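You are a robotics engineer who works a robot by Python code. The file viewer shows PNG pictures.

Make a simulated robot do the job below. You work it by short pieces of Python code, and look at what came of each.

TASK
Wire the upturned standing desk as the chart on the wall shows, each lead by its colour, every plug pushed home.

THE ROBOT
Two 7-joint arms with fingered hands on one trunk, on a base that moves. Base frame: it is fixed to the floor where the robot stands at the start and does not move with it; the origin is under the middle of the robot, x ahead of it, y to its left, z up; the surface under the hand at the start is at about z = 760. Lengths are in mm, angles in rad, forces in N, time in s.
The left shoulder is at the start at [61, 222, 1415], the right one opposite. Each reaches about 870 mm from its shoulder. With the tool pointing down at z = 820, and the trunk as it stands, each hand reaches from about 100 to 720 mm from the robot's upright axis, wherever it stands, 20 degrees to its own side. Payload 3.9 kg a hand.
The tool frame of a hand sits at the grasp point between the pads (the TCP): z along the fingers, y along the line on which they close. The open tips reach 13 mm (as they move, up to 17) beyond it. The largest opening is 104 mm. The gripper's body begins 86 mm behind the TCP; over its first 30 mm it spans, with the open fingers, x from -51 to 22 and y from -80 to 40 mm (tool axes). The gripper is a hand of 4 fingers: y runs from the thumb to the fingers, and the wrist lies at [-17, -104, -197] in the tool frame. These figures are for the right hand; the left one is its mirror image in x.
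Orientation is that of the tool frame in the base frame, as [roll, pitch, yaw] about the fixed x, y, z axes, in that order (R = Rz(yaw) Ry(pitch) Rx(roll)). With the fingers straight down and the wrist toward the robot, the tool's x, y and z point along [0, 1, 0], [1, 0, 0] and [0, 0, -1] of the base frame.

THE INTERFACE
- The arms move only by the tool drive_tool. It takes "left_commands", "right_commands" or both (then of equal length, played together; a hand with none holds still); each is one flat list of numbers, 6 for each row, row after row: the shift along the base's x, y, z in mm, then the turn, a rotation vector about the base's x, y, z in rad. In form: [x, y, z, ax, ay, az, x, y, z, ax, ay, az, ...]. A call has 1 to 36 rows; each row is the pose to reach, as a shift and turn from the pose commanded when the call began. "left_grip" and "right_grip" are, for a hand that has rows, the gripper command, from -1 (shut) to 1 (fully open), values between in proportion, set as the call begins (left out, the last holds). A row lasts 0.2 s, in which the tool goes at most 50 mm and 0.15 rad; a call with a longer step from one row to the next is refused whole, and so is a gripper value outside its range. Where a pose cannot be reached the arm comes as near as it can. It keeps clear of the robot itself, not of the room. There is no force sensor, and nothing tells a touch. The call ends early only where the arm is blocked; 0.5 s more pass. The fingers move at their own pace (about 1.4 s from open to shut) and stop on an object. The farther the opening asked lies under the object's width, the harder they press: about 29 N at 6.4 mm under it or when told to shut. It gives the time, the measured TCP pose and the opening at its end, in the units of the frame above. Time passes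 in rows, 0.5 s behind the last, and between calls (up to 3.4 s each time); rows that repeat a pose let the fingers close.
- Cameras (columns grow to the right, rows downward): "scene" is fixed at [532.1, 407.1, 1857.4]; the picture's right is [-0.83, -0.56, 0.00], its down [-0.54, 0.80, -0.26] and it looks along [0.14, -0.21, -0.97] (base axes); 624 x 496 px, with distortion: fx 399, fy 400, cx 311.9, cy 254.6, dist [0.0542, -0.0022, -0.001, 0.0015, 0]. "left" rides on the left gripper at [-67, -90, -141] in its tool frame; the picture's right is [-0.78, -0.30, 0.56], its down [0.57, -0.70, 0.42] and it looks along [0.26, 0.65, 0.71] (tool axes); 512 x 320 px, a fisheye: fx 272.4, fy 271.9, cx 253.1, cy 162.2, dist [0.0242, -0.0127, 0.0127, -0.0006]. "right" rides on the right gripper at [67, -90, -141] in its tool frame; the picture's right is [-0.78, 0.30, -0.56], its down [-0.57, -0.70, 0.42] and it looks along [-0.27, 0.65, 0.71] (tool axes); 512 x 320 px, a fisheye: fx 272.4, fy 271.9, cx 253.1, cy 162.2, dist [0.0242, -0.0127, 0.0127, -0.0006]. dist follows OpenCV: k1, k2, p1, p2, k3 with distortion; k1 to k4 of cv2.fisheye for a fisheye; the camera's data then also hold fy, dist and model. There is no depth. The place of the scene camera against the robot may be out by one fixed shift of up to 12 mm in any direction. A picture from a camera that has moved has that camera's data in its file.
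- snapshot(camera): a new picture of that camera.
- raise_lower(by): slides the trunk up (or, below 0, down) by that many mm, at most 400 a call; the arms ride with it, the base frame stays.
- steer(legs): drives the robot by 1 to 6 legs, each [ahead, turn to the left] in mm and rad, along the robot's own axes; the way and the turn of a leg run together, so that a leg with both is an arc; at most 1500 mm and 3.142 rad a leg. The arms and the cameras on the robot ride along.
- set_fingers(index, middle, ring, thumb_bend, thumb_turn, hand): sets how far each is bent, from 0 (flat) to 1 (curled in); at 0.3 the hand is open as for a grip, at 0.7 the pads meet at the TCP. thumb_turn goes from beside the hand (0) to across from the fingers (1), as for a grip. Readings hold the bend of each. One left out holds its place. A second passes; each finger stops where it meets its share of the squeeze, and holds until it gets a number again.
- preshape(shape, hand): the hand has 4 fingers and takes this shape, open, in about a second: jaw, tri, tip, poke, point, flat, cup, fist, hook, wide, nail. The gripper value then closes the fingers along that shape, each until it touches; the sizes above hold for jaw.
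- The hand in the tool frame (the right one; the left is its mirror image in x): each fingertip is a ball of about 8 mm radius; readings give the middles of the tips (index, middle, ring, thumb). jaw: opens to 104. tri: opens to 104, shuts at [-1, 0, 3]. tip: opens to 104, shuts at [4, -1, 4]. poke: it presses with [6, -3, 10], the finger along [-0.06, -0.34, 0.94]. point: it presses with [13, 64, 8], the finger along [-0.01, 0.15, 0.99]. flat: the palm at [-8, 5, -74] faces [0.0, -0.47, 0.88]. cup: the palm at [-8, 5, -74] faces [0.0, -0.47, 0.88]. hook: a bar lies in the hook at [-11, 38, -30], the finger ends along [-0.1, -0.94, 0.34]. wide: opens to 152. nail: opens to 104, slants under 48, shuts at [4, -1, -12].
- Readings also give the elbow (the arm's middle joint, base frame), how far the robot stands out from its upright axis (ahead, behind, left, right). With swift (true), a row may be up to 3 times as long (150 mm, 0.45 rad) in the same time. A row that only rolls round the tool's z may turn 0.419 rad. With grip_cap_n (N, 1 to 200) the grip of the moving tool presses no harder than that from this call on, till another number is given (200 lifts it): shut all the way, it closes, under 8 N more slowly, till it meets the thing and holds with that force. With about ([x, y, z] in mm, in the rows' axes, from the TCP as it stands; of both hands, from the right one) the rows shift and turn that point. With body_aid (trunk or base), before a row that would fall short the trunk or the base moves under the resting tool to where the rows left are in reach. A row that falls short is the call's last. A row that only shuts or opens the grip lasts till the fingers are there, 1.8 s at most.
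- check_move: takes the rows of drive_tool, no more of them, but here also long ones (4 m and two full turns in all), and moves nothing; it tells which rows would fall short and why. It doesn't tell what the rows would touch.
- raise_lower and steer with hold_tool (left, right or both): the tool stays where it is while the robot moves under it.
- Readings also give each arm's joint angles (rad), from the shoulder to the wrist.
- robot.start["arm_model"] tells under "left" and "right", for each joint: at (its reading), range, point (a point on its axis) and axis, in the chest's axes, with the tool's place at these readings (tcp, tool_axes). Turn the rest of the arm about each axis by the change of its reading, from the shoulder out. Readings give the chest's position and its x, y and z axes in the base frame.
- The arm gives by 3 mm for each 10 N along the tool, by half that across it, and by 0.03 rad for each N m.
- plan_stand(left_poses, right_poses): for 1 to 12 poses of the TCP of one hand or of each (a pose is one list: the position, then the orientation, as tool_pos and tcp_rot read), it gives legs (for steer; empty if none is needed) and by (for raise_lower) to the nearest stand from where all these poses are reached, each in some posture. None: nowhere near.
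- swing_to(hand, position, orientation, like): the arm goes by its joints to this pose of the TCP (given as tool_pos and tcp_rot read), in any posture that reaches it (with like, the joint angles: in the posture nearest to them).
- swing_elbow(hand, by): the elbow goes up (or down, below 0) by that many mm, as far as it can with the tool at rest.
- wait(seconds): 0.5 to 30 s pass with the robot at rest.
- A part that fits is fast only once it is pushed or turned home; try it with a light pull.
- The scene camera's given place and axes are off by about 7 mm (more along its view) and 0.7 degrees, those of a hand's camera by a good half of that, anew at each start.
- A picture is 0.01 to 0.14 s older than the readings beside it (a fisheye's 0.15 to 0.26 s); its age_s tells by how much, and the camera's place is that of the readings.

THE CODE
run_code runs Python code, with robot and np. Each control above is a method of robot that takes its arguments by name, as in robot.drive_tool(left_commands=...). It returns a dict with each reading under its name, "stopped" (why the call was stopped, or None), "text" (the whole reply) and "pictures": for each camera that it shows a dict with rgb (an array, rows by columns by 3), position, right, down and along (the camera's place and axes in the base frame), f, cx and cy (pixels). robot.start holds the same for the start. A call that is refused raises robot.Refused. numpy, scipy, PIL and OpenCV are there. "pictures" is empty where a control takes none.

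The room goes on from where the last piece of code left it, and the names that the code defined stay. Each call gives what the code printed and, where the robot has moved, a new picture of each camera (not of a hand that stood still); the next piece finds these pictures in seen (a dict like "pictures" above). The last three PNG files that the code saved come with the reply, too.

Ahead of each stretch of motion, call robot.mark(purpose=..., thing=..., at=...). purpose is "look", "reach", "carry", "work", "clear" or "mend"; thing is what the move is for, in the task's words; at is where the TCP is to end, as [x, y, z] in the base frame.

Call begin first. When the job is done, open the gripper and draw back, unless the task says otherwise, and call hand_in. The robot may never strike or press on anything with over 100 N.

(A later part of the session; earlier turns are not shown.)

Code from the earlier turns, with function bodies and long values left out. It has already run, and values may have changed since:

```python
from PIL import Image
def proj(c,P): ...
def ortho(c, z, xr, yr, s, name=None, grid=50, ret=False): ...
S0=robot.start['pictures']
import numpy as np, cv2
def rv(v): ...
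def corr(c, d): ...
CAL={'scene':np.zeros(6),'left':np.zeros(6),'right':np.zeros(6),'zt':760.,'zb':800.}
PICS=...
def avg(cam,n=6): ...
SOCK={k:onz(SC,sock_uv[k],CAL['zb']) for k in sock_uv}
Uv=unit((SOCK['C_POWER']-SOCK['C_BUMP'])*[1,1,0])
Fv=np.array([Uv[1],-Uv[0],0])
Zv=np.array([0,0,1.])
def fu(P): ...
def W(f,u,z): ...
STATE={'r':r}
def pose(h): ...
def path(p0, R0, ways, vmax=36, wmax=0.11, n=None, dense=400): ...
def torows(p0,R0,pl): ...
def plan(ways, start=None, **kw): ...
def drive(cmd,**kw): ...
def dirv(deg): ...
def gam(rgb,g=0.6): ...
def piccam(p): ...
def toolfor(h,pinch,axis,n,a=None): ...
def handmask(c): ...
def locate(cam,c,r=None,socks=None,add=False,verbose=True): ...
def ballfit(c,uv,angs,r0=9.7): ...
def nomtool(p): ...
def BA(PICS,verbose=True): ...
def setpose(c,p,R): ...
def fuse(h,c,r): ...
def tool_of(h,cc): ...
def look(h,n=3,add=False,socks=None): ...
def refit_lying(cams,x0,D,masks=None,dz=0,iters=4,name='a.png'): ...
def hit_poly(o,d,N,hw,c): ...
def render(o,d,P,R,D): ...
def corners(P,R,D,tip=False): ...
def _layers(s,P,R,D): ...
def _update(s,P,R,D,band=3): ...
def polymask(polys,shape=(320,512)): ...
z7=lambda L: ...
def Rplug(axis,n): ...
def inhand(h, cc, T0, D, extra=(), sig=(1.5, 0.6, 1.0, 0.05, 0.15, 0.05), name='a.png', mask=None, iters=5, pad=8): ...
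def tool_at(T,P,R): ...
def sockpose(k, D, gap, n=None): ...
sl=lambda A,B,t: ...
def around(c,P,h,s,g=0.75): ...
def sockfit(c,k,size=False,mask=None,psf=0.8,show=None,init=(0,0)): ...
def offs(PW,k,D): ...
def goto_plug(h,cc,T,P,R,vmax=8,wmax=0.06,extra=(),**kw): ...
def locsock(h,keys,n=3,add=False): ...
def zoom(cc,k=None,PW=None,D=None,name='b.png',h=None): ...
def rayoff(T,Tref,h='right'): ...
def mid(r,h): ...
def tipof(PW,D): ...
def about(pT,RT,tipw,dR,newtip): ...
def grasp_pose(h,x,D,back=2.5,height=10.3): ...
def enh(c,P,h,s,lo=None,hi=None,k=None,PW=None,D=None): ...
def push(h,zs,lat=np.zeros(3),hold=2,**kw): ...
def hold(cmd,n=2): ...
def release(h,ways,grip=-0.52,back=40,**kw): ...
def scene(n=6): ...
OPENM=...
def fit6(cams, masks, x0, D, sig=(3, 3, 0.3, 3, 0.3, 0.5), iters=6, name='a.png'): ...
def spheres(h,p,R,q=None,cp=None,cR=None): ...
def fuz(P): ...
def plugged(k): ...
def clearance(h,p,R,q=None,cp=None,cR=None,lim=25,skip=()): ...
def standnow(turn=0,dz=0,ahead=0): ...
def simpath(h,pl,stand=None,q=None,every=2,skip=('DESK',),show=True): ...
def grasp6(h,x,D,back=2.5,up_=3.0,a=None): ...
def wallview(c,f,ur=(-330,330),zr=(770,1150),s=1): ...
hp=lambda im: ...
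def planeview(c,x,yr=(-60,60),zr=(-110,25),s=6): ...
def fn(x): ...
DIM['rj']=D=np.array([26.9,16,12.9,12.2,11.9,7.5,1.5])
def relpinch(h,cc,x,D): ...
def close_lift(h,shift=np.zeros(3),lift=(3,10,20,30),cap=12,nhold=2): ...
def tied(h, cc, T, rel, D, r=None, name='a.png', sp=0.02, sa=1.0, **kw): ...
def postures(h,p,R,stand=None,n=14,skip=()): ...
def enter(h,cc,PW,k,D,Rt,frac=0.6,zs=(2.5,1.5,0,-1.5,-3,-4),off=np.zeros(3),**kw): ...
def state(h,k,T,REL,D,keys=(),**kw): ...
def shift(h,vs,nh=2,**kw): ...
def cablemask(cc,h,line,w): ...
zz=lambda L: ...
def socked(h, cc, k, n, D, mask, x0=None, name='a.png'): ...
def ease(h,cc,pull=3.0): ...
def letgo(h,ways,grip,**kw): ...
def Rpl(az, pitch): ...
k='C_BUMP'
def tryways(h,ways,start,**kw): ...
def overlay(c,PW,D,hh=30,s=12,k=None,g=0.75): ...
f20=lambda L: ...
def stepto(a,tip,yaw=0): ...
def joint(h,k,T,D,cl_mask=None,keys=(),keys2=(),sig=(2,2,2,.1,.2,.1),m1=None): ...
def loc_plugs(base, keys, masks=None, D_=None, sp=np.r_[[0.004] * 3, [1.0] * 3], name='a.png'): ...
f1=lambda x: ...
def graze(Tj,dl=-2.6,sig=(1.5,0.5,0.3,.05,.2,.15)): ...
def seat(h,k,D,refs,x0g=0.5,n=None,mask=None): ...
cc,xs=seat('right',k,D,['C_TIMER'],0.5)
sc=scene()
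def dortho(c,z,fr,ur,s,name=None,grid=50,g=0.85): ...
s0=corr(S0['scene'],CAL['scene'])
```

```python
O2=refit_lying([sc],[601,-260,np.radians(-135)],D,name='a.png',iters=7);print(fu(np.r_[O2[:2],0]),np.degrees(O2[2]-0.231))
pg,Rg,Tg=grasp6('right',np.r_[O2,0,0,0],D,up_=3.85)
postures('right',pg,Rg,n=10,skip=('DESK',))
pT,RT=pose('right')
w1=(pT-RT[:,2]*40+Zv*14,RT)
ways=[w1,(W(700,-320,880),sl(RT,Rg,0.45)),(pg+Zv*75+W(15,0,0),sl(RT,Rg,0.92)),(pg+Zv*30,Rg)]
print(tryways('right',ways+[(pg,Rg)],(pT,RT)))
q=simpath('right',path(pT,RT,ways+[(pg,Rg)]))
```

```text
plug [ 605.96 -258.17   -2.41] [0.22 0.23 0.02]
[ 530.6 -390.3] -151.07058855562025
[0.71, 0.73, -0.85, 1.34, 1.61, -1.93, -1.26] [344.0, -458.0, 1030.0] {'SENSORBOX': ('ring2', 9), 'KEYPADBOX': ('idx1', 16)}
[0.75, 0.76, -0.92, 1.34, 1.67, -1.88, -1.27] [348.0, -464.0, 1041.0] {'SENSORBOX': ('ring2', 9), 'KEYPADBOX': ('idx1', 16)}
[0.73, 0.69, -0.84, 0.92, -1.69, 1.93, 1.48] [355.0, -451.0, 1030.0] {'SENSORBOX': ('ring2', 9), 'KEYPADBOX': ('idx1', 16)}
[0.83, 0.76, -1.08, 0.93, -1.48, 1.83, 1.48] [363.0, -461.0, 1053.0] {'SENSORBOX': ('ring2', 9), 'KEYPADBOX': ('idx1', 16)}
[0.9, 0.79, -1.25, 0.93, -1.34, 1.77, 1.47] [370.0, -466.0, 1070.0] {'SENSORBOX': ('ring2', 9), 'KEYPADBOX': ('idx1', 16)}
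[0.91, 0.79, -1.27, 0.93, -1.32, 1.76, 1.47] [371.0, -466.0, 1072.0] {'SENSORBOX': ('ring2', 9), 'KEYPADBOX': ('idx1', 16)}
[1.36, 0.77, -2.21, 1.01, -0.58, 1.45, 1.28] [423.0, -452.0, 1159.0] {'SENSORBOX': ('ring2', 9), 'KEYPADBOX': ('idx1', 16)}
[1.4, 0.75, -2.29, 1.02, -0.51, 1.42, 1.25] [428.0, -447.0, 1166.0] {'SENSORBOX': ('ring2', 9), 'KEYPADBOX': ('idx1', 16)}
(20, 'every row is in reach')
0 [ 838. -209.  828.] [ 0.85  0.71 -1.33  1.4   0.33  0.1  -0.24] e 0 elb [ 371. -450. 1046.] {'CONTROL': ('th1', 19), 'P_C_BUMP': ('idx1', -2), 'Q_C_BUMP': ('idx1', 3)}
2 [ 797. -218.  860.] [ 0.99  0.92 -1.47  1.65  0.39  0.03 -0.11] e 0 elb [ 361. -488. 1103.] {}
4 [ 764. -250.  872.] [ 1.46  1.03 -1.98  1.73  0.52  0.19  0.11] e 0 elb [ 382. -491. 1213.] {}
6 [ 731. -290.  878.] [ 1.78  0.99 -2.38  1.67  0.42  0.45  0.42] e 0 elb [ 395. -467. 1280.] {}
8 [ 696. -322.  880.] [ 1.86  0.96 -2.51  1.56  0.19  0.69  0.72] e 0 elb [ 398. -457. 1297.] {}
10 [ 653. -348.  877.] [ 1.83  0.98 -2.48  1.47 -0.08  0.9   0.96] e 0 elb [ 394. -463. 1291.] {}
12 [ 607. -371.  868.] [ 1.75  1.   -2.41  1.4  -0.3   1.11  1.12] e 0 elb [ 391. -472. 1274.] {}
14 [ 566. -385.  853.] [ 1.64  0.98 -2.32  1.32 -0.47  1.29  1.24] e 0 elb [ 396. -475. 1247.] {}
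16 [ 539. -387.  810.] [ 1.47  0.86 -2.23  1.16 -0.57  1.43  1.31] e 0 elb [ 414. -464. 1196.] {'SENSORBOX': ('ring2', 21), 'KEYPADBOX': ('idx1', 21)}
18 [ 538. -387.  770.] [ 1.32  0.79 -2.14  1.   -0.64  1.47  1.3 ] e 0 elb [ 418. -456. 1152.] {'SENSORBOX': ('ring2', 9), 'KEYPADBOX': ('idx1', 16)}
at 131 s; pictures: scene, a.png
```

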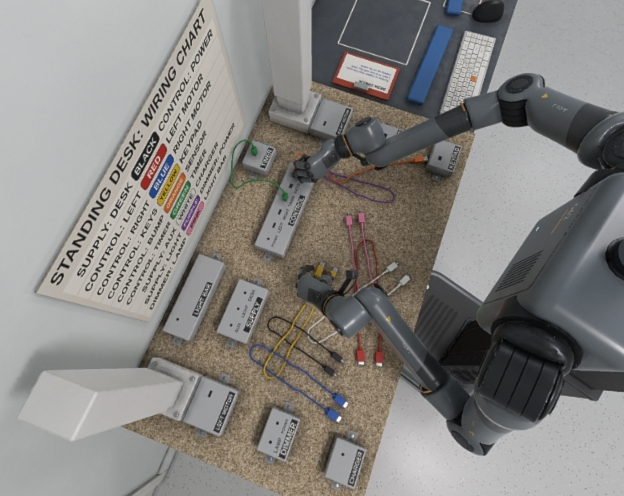

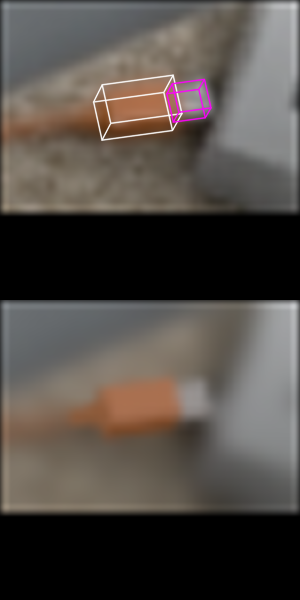

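```python
Ps,Rs_=sockpose('SENSOR',D,8)
more=[(pg,Rg),(pg+Zv*50,Rg),tool_at(Tg,W(590,-398,860),Rpl(-165,45)),tool_at(Tg,Ps+Zv*8,Rs_),tool_at(Tg,Ps-Zv*20,Rs_)]
pl=path(pT,RT,ways+more,n=35)
print(robot.check_move(right_commands=torows(pT,RT,pl))['text'][:300])
robot.mark(purpose='reach',thing='orange lead, second plug',at=[float(v) for v in pg])
cmd=hold(plan({'right':ways}));cmd['right_commands']=[0.]*12+cmd['right_commands']
r=drive(cmd,right_grip=-0.56)
cc=look('right',add=True);sc=scene()
x3=refit_lying([cc],O2,D,[OPENM['right']],iters=6)
Image.fromarray(gam(cc['rgb'],0.75)).resize((1024,640),Image.LANCZOS).save('b.png')
dortho(sc,CAL['zt']+7,(450,930),(-480,-100),2.4,'c.png');
```

```text
every row is in reach
right fingertips at the last pose, as now bent (base frame): [[718.0, -241.0, 813.0], [683.0, -270.0, 860.0], [689.0, -276.0, 878.0], [724.0, -266.0, 815.0]]
t 136.3 stopped None chest [188.8, 21.8, 1180.0] base [188.2, 19.0, -0.057]
right [613.9, -256.3, 801.8] [ 538.7 -390.3] [-3.0, -0.59, -2.68] open 24.3 q [1.478, 0.817, -2.299, 1.119, -0.527, 1.438, 1.276] elbow [516.7, -343.9, 1193.4] tips [8.0, 18.2, 3.1] [0.3, -20.3, 1.6]
right matches 271 med 0.08 d [ 0.0011 -0.0011  0.0006  0.2948  2.2088  0.4141]
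plug [ 605.01 -257.4    -2.41] [0.05 0.05 0.  ]
at 136 s; pictures: scene, right, a.png, b.png, c.png
```

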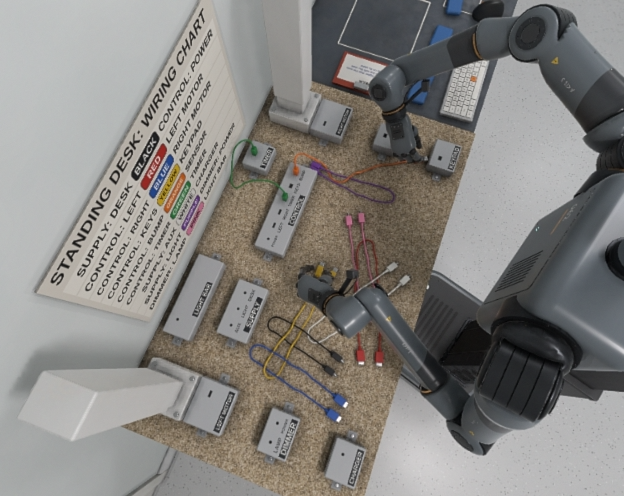

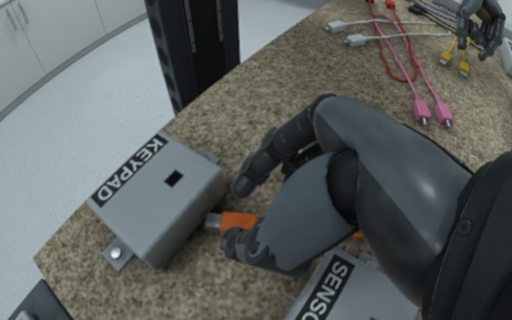

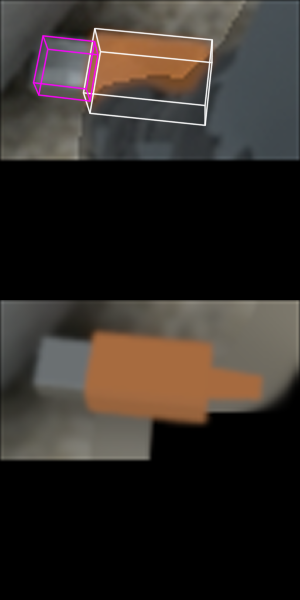

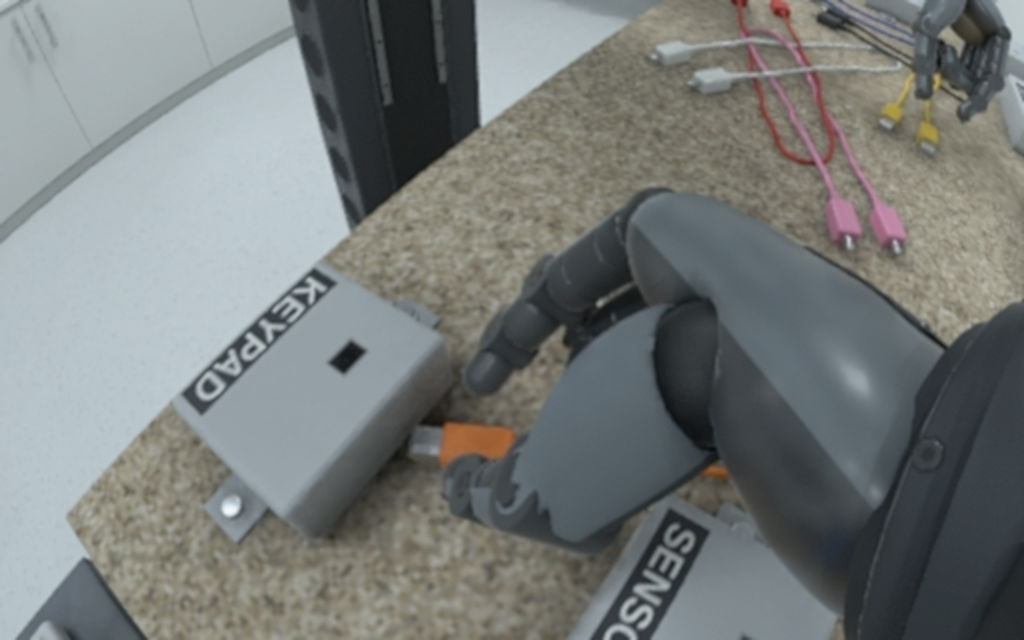

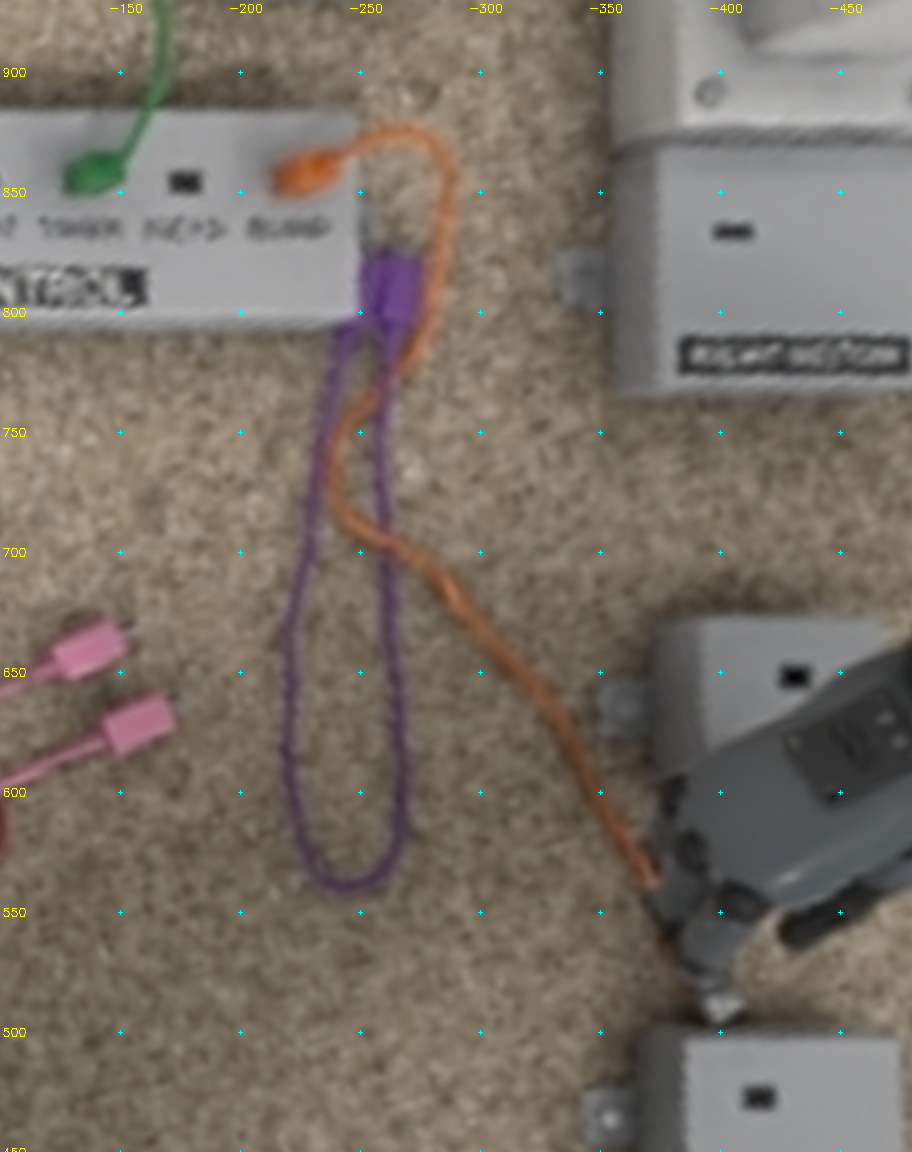

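```python
def descend(h,cc,x3,D,height=10.2,back=2.5,mask=None,vmax=12):
    p_,R_,T_=grasp6(h,np.r_[x3[:3],0,0,0] if len(x3)==3 else x3,D,back=back,up_=height-D[2]/2)
    r=drive(hold(plan({h:[(p_,R_)]},start={h:tool_of(h,cc)},vmax=vmax)))
    cc=look(h);x3b=refit_lying([cc],x3[:3],D,[OPENM[h] if mask is None else mask])
    T,sh_,rel_=relpinch(h,cc,np.r_[x3b,0,0,0],D)
    Image.fromarray(around(cc,np.r_[x3b[:2],765],50,8)).save('b.png')
    return cc,x3b,T,sh_,rel_
cc,x3b,T,sh_,rel_=descend('right',cc,x3,D)
```

```text
t 137.8 stopped None chest [189.3, 21.7, 1185.6] base [188.2, 19.0, -0.057]
right [608.8, -249.2, 771.5] [ 535.4 -382.2] [-3.002, -0.593, -2.687] open 24.4 q [1.342, 0.789, -2.169, 1.04, -0.623, 1.433, 1.307] elbow [515.9, -348.7, 1160.7] tips [8.0, 18.2, 3.1] [0.3, -20.3, 1.6]
right matches 226 med 0.07 d [-0.0012 -0.0005  0.0002 -1.0186  1.7249  0.9428]
plug [ 604.91 -257.26   -2.41] [0.04 0.04 0.  ]
pinch rel plug [-2.43 -2.42  4.05] height 10.5 ball line [ 0.002 -1.    -0.005]
at 138 s; pictures: scene, right, a.png, b.png
```

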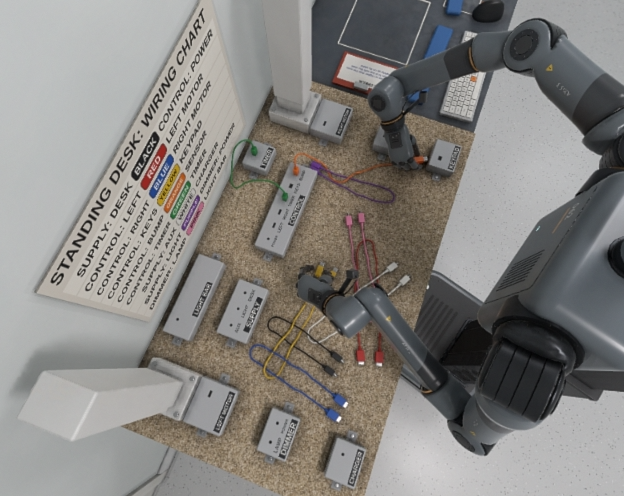

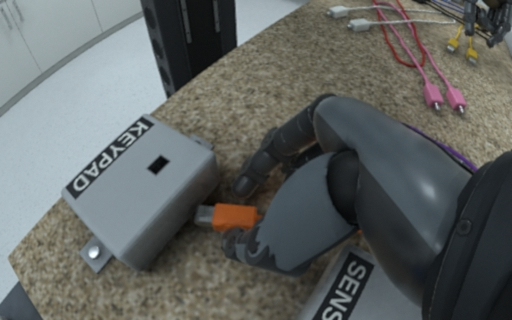

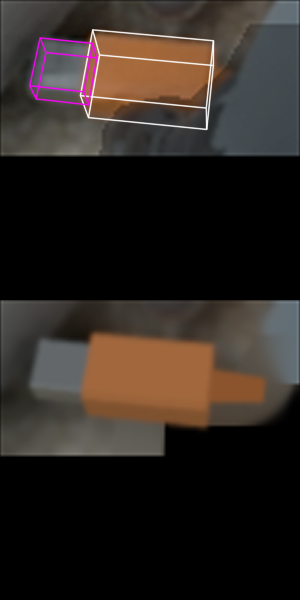

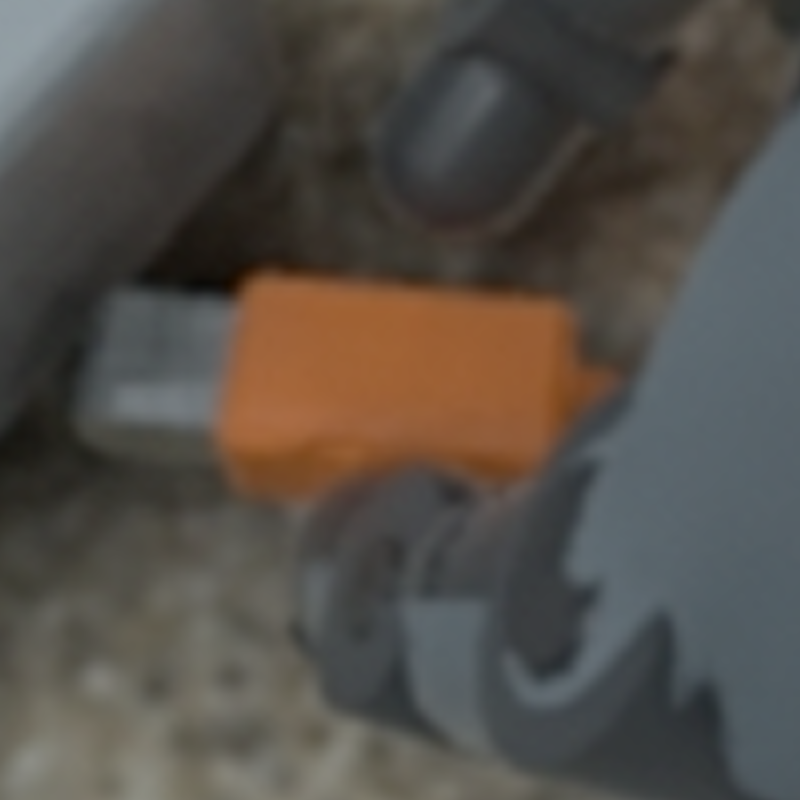

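```python
def grab(h,sh_,rel_,x3b,hgt,D,cap=12,lift=(3,10,22,36),backoff=0.0,cap2=None):
    ax=dirv(np.degrees(x3b[2]));s_=sh_*(1+0.5/max(np.linalg.norm(sh_),0.8))+ax*np.clip(-2.5-rel_[0],-3,3)*(abs(rel_[0]+2.5)>1)-Zv*max(0,rel_[2]+D[2]/2-hgt)
    if np.linalg.norm(s_)>1.5:
        drive({h+'_commands':[float(v) for v in np.r_[s_,0,0,0]]});s_=np.zeros(3)
    rows=[np.r_[s_,0,0,0]]*3+[np.r_[s_+Zv*z-ax*backoff*min(1,z/20),0,0,0] for z in lift];rows+=[rows[-1]]*2
    return drive({h+'_commands':[float(v) for q in rows for v in q]},**{h+'_grip':-1,'grip_cap_n':cap})
k='SENSOR'
robot.mark(purpose='carry',thing='orange lead, second plug to SENSOR',at=[float(v) for v in SOCK[k]+Zv*16])
r=grab('right',sh_,rel_,x3b,10.0,D,backoff=6)
cc=look('right')
REL=(2.5,0,-3.7)
T,PW=tied('right',cc,Tg,REL,D,sa=2,sp=0.06)
print(np.round(PW[1],3))
Image.fromarray(around(cc,PW[0],50,8)).save('b.png')
```

```text
t 138.5 stopped None chest [188.2, 21.4, 1185.0] base [188.2, 19.0, -0.057]
right [610.2, -252.0, 770.0] [ 536.1 -385.3] [-3.005, -0.598, -2.688] open 24.4 q [1.335, 0.775, -2.169, 1.012, -0.616, 1.45, 1.297] elbow [513.8, -341.5, 1156.6] tips [8.0, 18.2, 3.1] [0.3, -20.3, 1.6]
t 140.5 stopped None chest [188.7, 21.7, 1185.5] base [188.2, 19.0, -0.057]
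right [617.1, -244.3, 805.9] [ 544.6 -379.4] [-3.006, -0.597, -2.686] open 12.9 q [1.405, 0.826, -2.154, 1.086, -0.625, 1.482, 1.34] elbow [511.1, -349.5, 1178.8] tips [8.3, 9.8, 4.0] [0.2, -15.5, 2.0]
right matches 275 med 0.07 d [-0.0008  0.     -0.0012 -0.3506  1.4032  0.4112]
in hand change [ 0.036 -0.764  0.494 -0.013 -0.048  0.051] sd [0.071 0.093 0.15  0.016 0.01  0.006] rms [9.5]
rel [ 2.34 -0.84 -3.33]
[[-0.705  0.708  0.043]
 [-0.707 -0.706  0.022]
 [ 0.046 -0.015  0.999]]
at 141 s; pictures: scene, right, a.png, b.png
```

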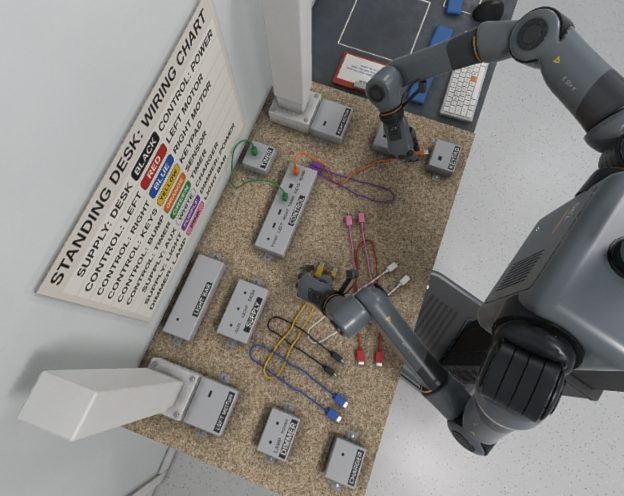

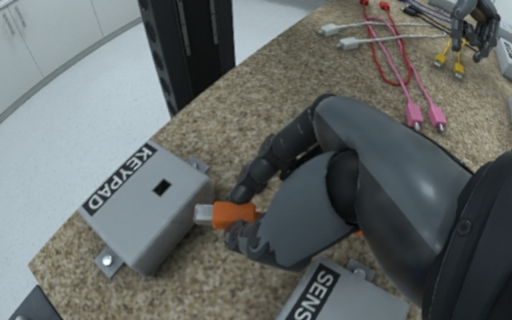

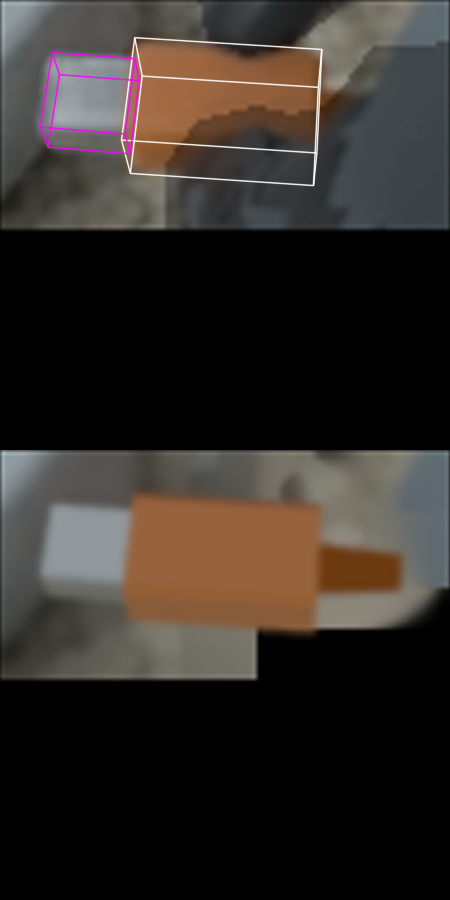

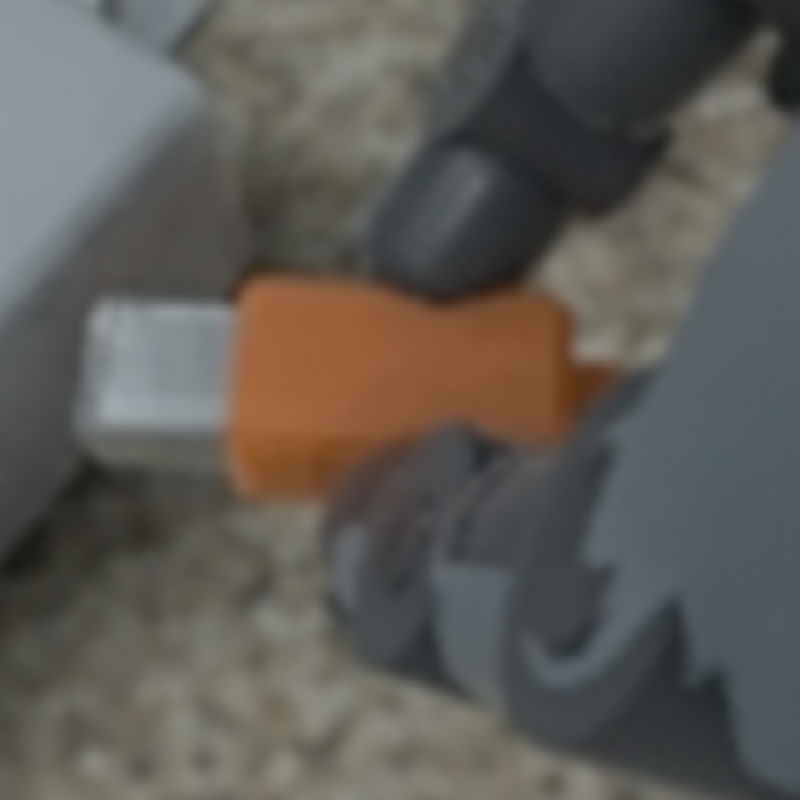

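```python
Pk,Rk=sockpose(k,D,7)
ways=[tool_at(T,W(575,-390,848),Rpl(-158,30)),tool_at(T,W(625,-404,852),Rpl(-174,72)),tool_at(T,Pk+Zv*6,Rk),tool_at(T,Pk,Rk)]
st=tool_of('right',cc)
print(tryways('right',ways+[tool_at(T,Pk-Zv*25,Rk)],st))
r=drive(hold(plan({'right':ways},start={'right':st})),grip_cap_n=14);STATE['cmd']=ways[-1]
cc,T,PW=state('right',k,T,REL,D,keys=['SENSOR'],sp=0.1)
sc=scene();dortho(sc,CAL['zt']+7,(450,930),(-480,-100),2.0,'c.png');
```

```text
(19, 'every row is in reach')
t 144.6 stopped None chest [188.3, 22.8, 1179.7] base [188.2, 19.0, -0.057]
right [719.7, -255.1, 837.1] [ 642.  -413.4] [2.693, 0.936, 2.885] open 10.1 q [0.471, 1.447, -1.258, 1.834, 0.527, 0.553, -0.49] elbow [310.8, -486.4, 1140.7] tips [8.3, 9.8, 4.0] [-0.1, -15.2, 3.2]
{'SENSOR': ([0.35, -5.31], [3.32, -1.56], 4.4)}
right matches 32 med 1.85 d [-0.0094  0.0022  0.0005 -1.0642  1.8835 -0.253 ]
lag (tool - command) [-0.22 -5.1   0.25] [ 0.006  0.001 -0.007]
in hand change [ 0.273 -1.039  0.499 -0.093 -0.084 -0.002] sd [0.077 0.087 0.151 0.015 0.013 0.006] rms [7.7]
rel [ 2.49 -0.72 -3.51]
TIP [-1.94 -4.66  6.75] [-0.085  0.004 -0.086]
at 145 s; pictures: scene, right, b.png, c.png
```

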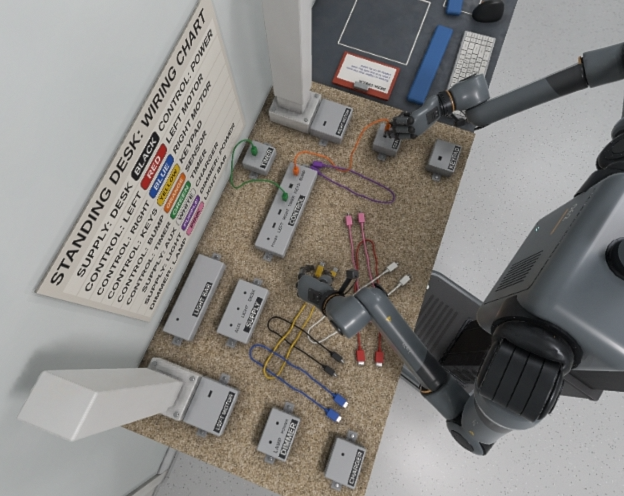

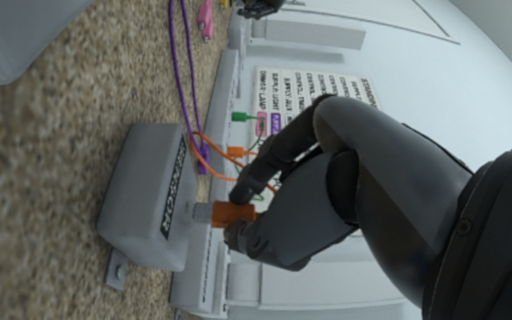

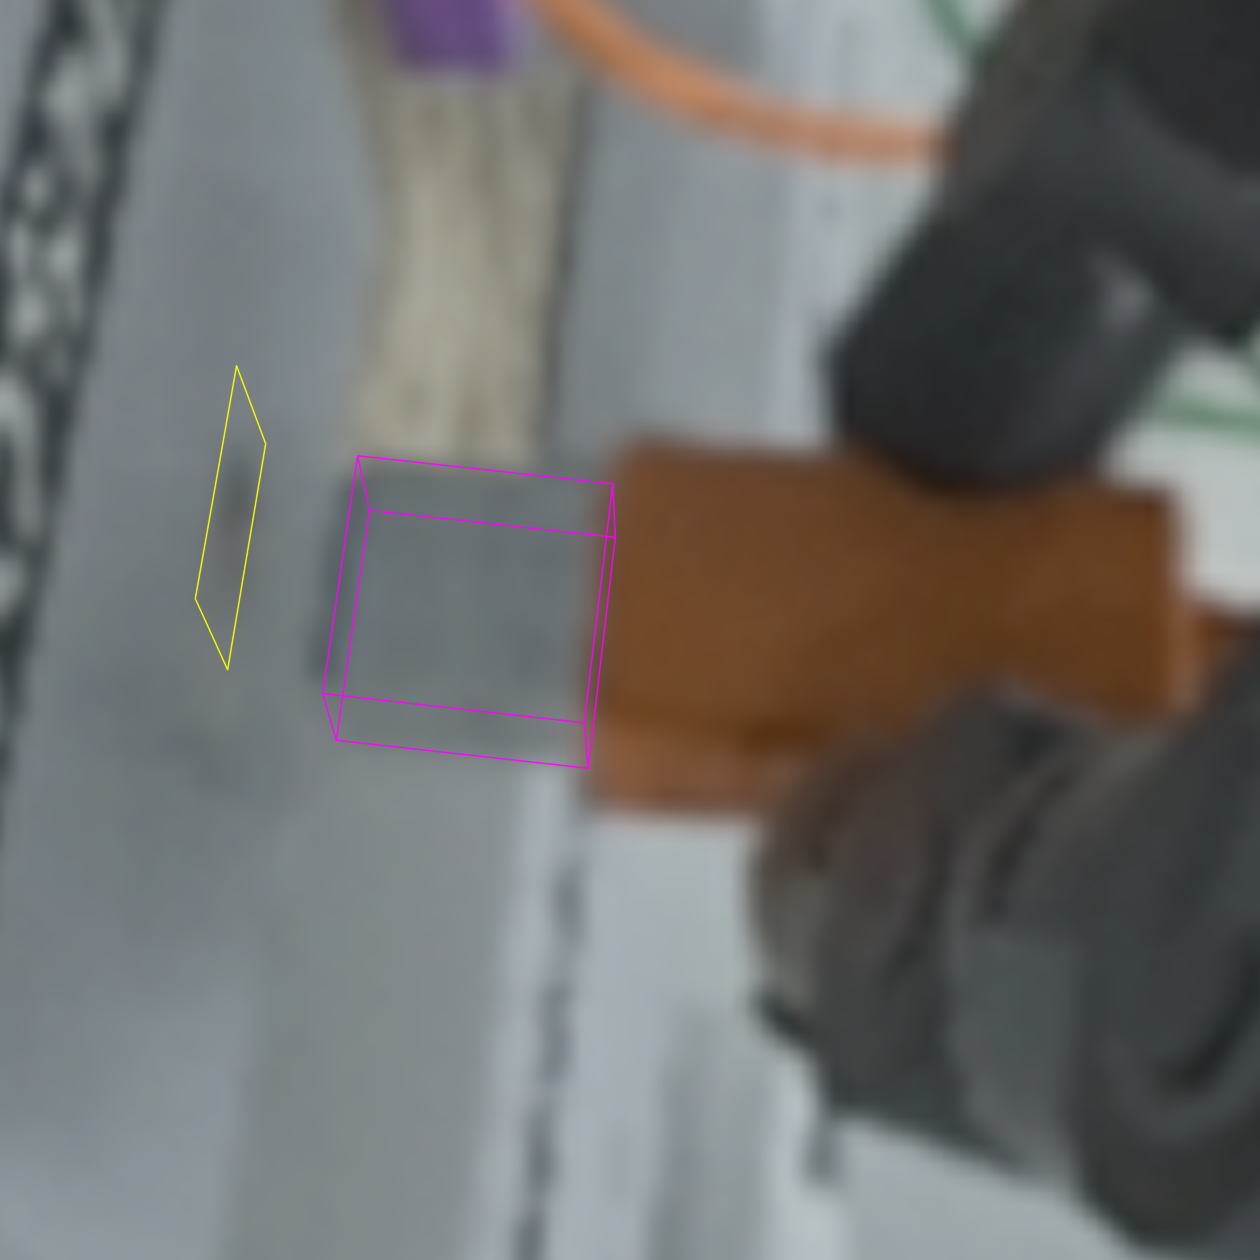

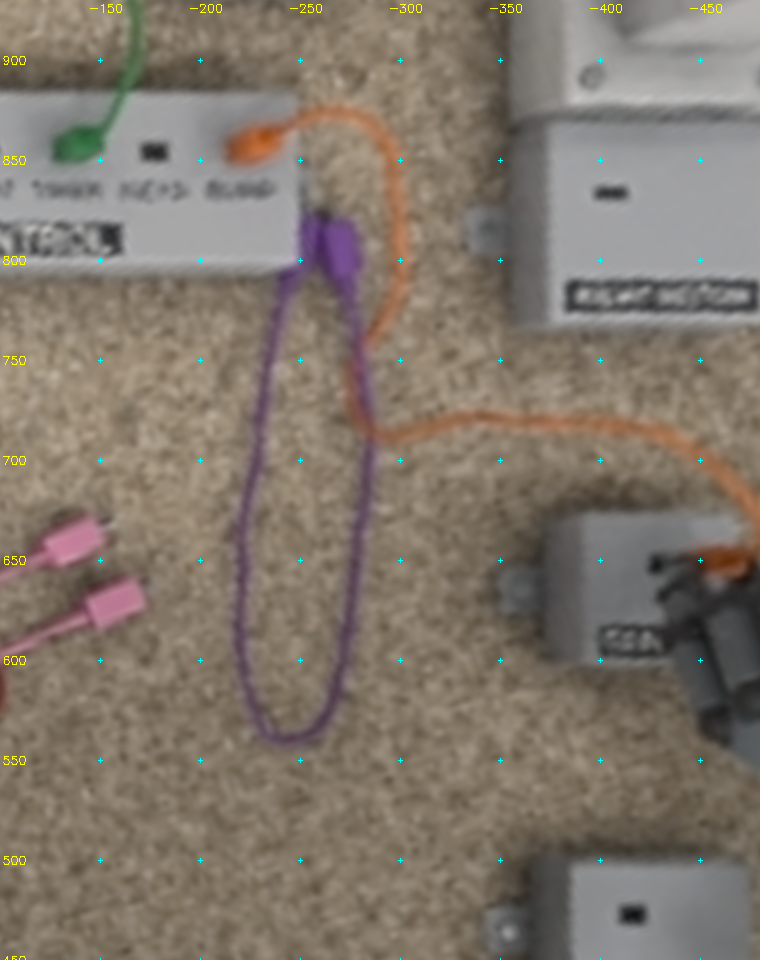

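```python
cc=look('right',n=10)
pT,RT=tool_of('right',cc);print('lag',np.round(fuz(pT-STATE['cmd'][0]),2))
T,PW=tied('right',cc,T,REL,D,name=None,sa=2,sp=0.1);print('TIP',*offs(PW,k,D))
Image.fromarray(np.hstack([enh(cc,SOCK[k],26,15,lo=60,hi=110),enh(cc,SOCK[k],26,15,lo=60,hi=110,k=k,PW=PW,D=D)])).save('a.png')
ims=[]
for p in PICS:
    c_=piccam(p);uv=proj(c_,SOCK[k])
    if 15<uv[0]<497 and 15<uv[1]<305 and (SOCK[k]-c_['position'])@np.array(c_['along'])>0: ims.append(enh(c_,SOCK[k],14,10,k=k));print(p['cam'],p['r']['time'],list(p['socks']))
ims.append(enh(s0,SOCK[k],14,10,k=k))
Image.fromarray(np.hstack(ims)).save('b.png')
print(fuz(SOCK[k]))
```

```text
right matches 47 med 0.13 d [ 0.0004  0.0031 -0.0007 -1.3428  0.0952  0.0348]
lag [-1.72 -1.88 -0.01]
in hand change [ 0.156 -0.81   0.417 -0.052 -0.031  0.019] sd [0.073 0.061 0.137 0.011 0.012 0.005] rms [8.1]
rel [ 2.54 -0.69 -3.4 ]
TIP [-4.38 -1.96  6.42] [-0.113 -0.02  -0.147]
right 0.0 ['C_POWER', 'C_LEFT', 'C_RIGHT', 'C_TIMER', 'C_KEYS', 'C_BUMP', 'TIMER']
left 5.7 []
left 24.9 []
right 86.8 []
[ 647.08520887 -412.17892445  795.30745815]
at 145 s; pictures: a.png, b.png
```

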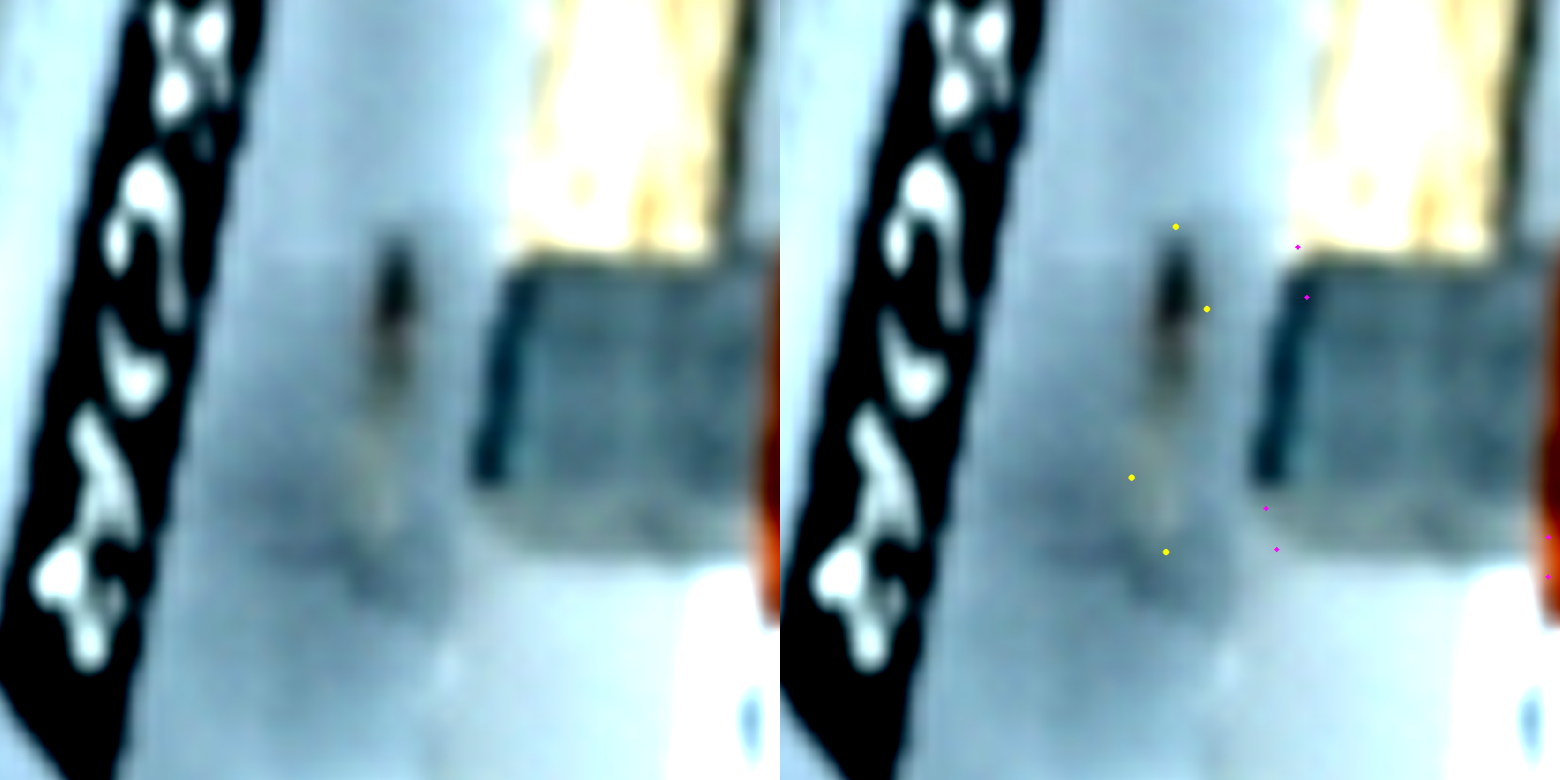

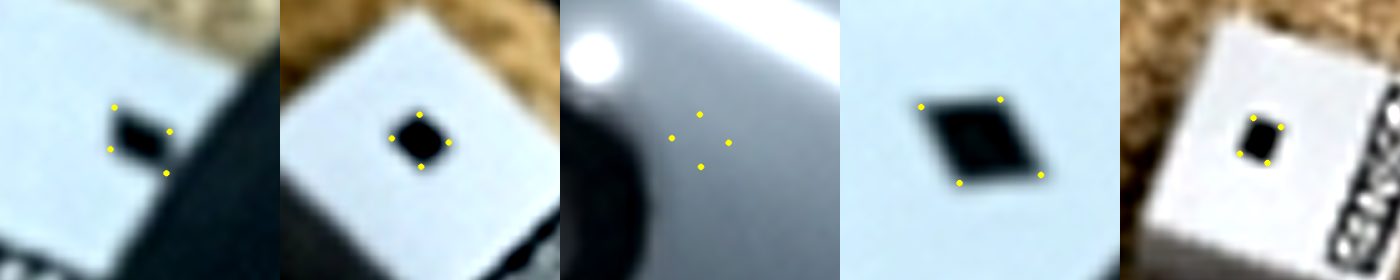

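```python
def locsock(h,keys,n=3,add=False,tol=0.9):
    c=fuse(h,avg(h,n),STATE['r']);cc,_=locate(h,c,verbose=False)
    fs={k:sockfit(cc,k) for k in keys};fs={k:f for k,f in fs.items() if f}
    if fs: print({k:(f['d'].tolist(),f['mm'].tolist(),f['rms']) for k,f in fs.items()})
    fs={k:f for k,f in fs.items() if np.linalg.norm(f['d'])<tol}
    cc,_=locate(h,c,socks={k:f['uv'] for k,f in fs.items()},add=add);return cc
pl_,Rl_=pose('left');iL=np.array(STATE['r']['left_fingertips'][0]);tL=np.array(STATE['r']['left_fingertips'][3])
def hookpose(f,u,zb,az=-90,tilt=0.1):
    ax=np.cos(np.radians(az))*Fv+np.sin(np.radians(az))*Uv
    _,R=toolfor('left',np.zeros(3),ax,Zv);R=rv(ax*-tilt)@R
    if (R@(iL-tL))[2]>0: R=rv(ax*2*tilt)@R
    return W(f,u,CAL['zt']+zb)-R@iL,R
h0=hookpose(582,-243,8.3);print('thumb ball height',(h0[0]+h0[1]@tL)[2]-CAL['zt'],fuz(h0[0]+h0[1]@tL))
waysL=[(pl_+Zv*25+W(-15,-40,0),Rl_),hookpose(592,-215,60),hookpose(585,-243,30)]
drag=[h0,hookpose(480,-243,8.3),hookpose(440,-222,8.3),hookpose(420,-155,8.3)]
pl=path(pl_,Rl_,waysL+drag)
print(robot.check_move(left_commands=torows(pl_,Rl_,pl))['text'][:300])
simpath('left',pl,every=3)
upR=tool_at(T,W(690,-278,955),Rpl(-175,35))
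waysR=[tool_at(T,W(655,-385,875),Rpl(-178,75)),upR]
print(tryways('right',waysR,(pT,RT)));simpath('right',path(pT,RT,waysR),every=3)
```

```text
thumb ball height 12.259515969383528 [ 543.42992471 -243.75599279  771.08632507]
every row is in reach
left fingertips at the last pose, as now bent (base frame): [[445.0, -55.0, 767.0], [414.0, -23.0, 802.0], [402.0, -6.0, 799.0], [408.0, -65.0, 772.0]]
0 [681.  32. 811.] [-0.39  0.27 -0.25  2.28  0.15 -1.07  0.99] e 0 elb [251. 261. 910.] {}
3 [642. -56. 826.] [-0.35  0.16 -0.52  2.28 -0.15 -1.17  1.17] e 0 elb [250. 223. 901.] {}
6 [ 596. -149.  824.] [-0.29  0.04 -0.78  2.15 -0.4  -1.24  1.36] e 0 elb [255. 182. 896.] {}
9 [ 566. -237.  797.] [-0.17 -0.06 -0.92  1.88 -0.52 -1.24  1.58] e 0 elb [278. 142. 894.] {}
12 [ 487. -241.  770.] [-0.29  0.02 -1.11  1.87 -0.68 -1.19  1.77] e 0 elb [244. 171. 898.] {}
15 [ 405. -190.  770.] [-0.47  0.23 -1.26  2.03 -0.86 -1.17  1.92] e 0 elb [201. 240. 920.] {}
17 [ 401. -150.  770.] [-0.52  0.37 -1.25  2.13 -0.87 -1.13  1.94] e 0 elb [198. 280. 936.] {}
(11, 'every row is in reach')
0 [ 645. -406.  850.] [ 0.47  1.48 -1.22  1.9   0.55  0.47 -0.46] e 0 elb [ 189. -545. 1146.] {}
3 [ 662. -359.  911.] [ 1.09  1.59 -1.66  2.11  0.43  0.15  0.05] e 0 elb [ 224. -546. 1218.] {}
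6 [ 681. -311.  953.] [ 1.98  1.3  -2.44  1.95  0.11  0.32  0.88] e 0 elb [ 312. -500. 1321.] {}
9 [ 694. -277.  963.] [ 2.05  1.07 -2.45  1.75 -0.03  0.54  1.3 ] e 0 elb [ 365. -460. 1342.] {}
at 145 s; pictures: scene
```

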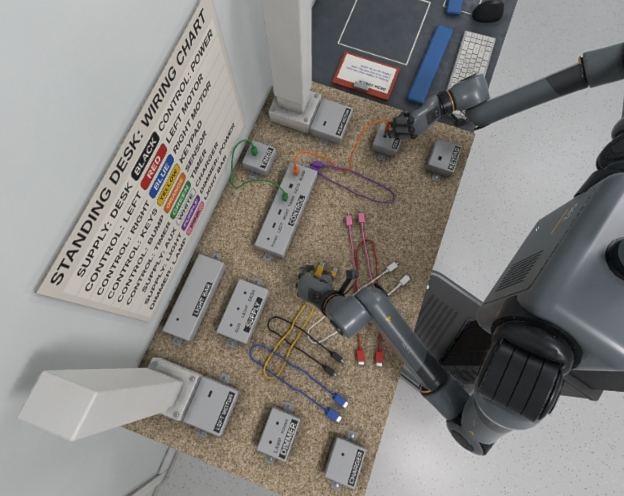

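```python
upR=(pT+W(700-643,-305+414,895-828),RT)
cmd=hold(plan({'left':waysL,'right':[(pT+Zv*25+W(5,15,0),RT),upR]},start={'right':(pT,RT)}))
print(robot.check_move(**cmd)['text'][:200])
robot.mark(purpose='mend',thing='purple lead, caught round the orange lead',at=[float(v) for v in h0[0]])
r=drive(cmd)
cl=look('left',add=True);cc=look('right');sc=scene()
Image.fromarray(gam(cl['rgb'],0.75)).resize((1280,800),Image.LANCZOS).save('a.png')
Image.fromarray(gam(cc['rgb'],0.75)).resize((1280,800),Image.LANCZOS).save('b.png')
dortho(sc,CAL['zt']+3,(400,930),(-480,-50),2.0,'c.png');
```

```text
every row is in reach
left fingertips at the last pose, as now bent (base frame): [[626.0, -103.0, 789.0], [594.0, -71.0, 823.0], [582.0, -54.0, 821.0], [589.0, -113.0, 793.0]]
right fingertips at the
t 147.5 stopped None chest [188.2, 21.6, 1182.7] base [188.2, 19.0, -0.057]
left [605.3, -104.0, 791.3] [ 565.3 -240.1] [-2.892, 0.569, 2.146] open 23.6 q [0.124, 0.216, -1.098, 1.909, -0.325, -1.332, 1.939] elbow [324.3, 273.5, 897.8] tips [-7.9, 17.8, 3.7] [0.3, -20.1, 3.2]
right [749.0, -133.8, 905.8] [ 698.3 -302.1] [2.693, 0.936, 2.885] open 10.1 q [0.515, 1.302, -1.075, 2.059, 0.602, 0.126, -0.52] elbow [340.2, -472.1, 1112.6] tips [8.3, 9.8, 4.0] [-0.1, -15.2, 3.2]
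left matches 330 med 0.08 d [ 0.0016 -0.0003 -0.001   0.9315 -0.4356 -0.0039]
right matches 186 med 0.09 d [-0.0005  0.0016 -0.0004 -1.9859  0.815   0.3749]
at 148 s; pictures: scene, right, left, a.png, b.png, c.png
```

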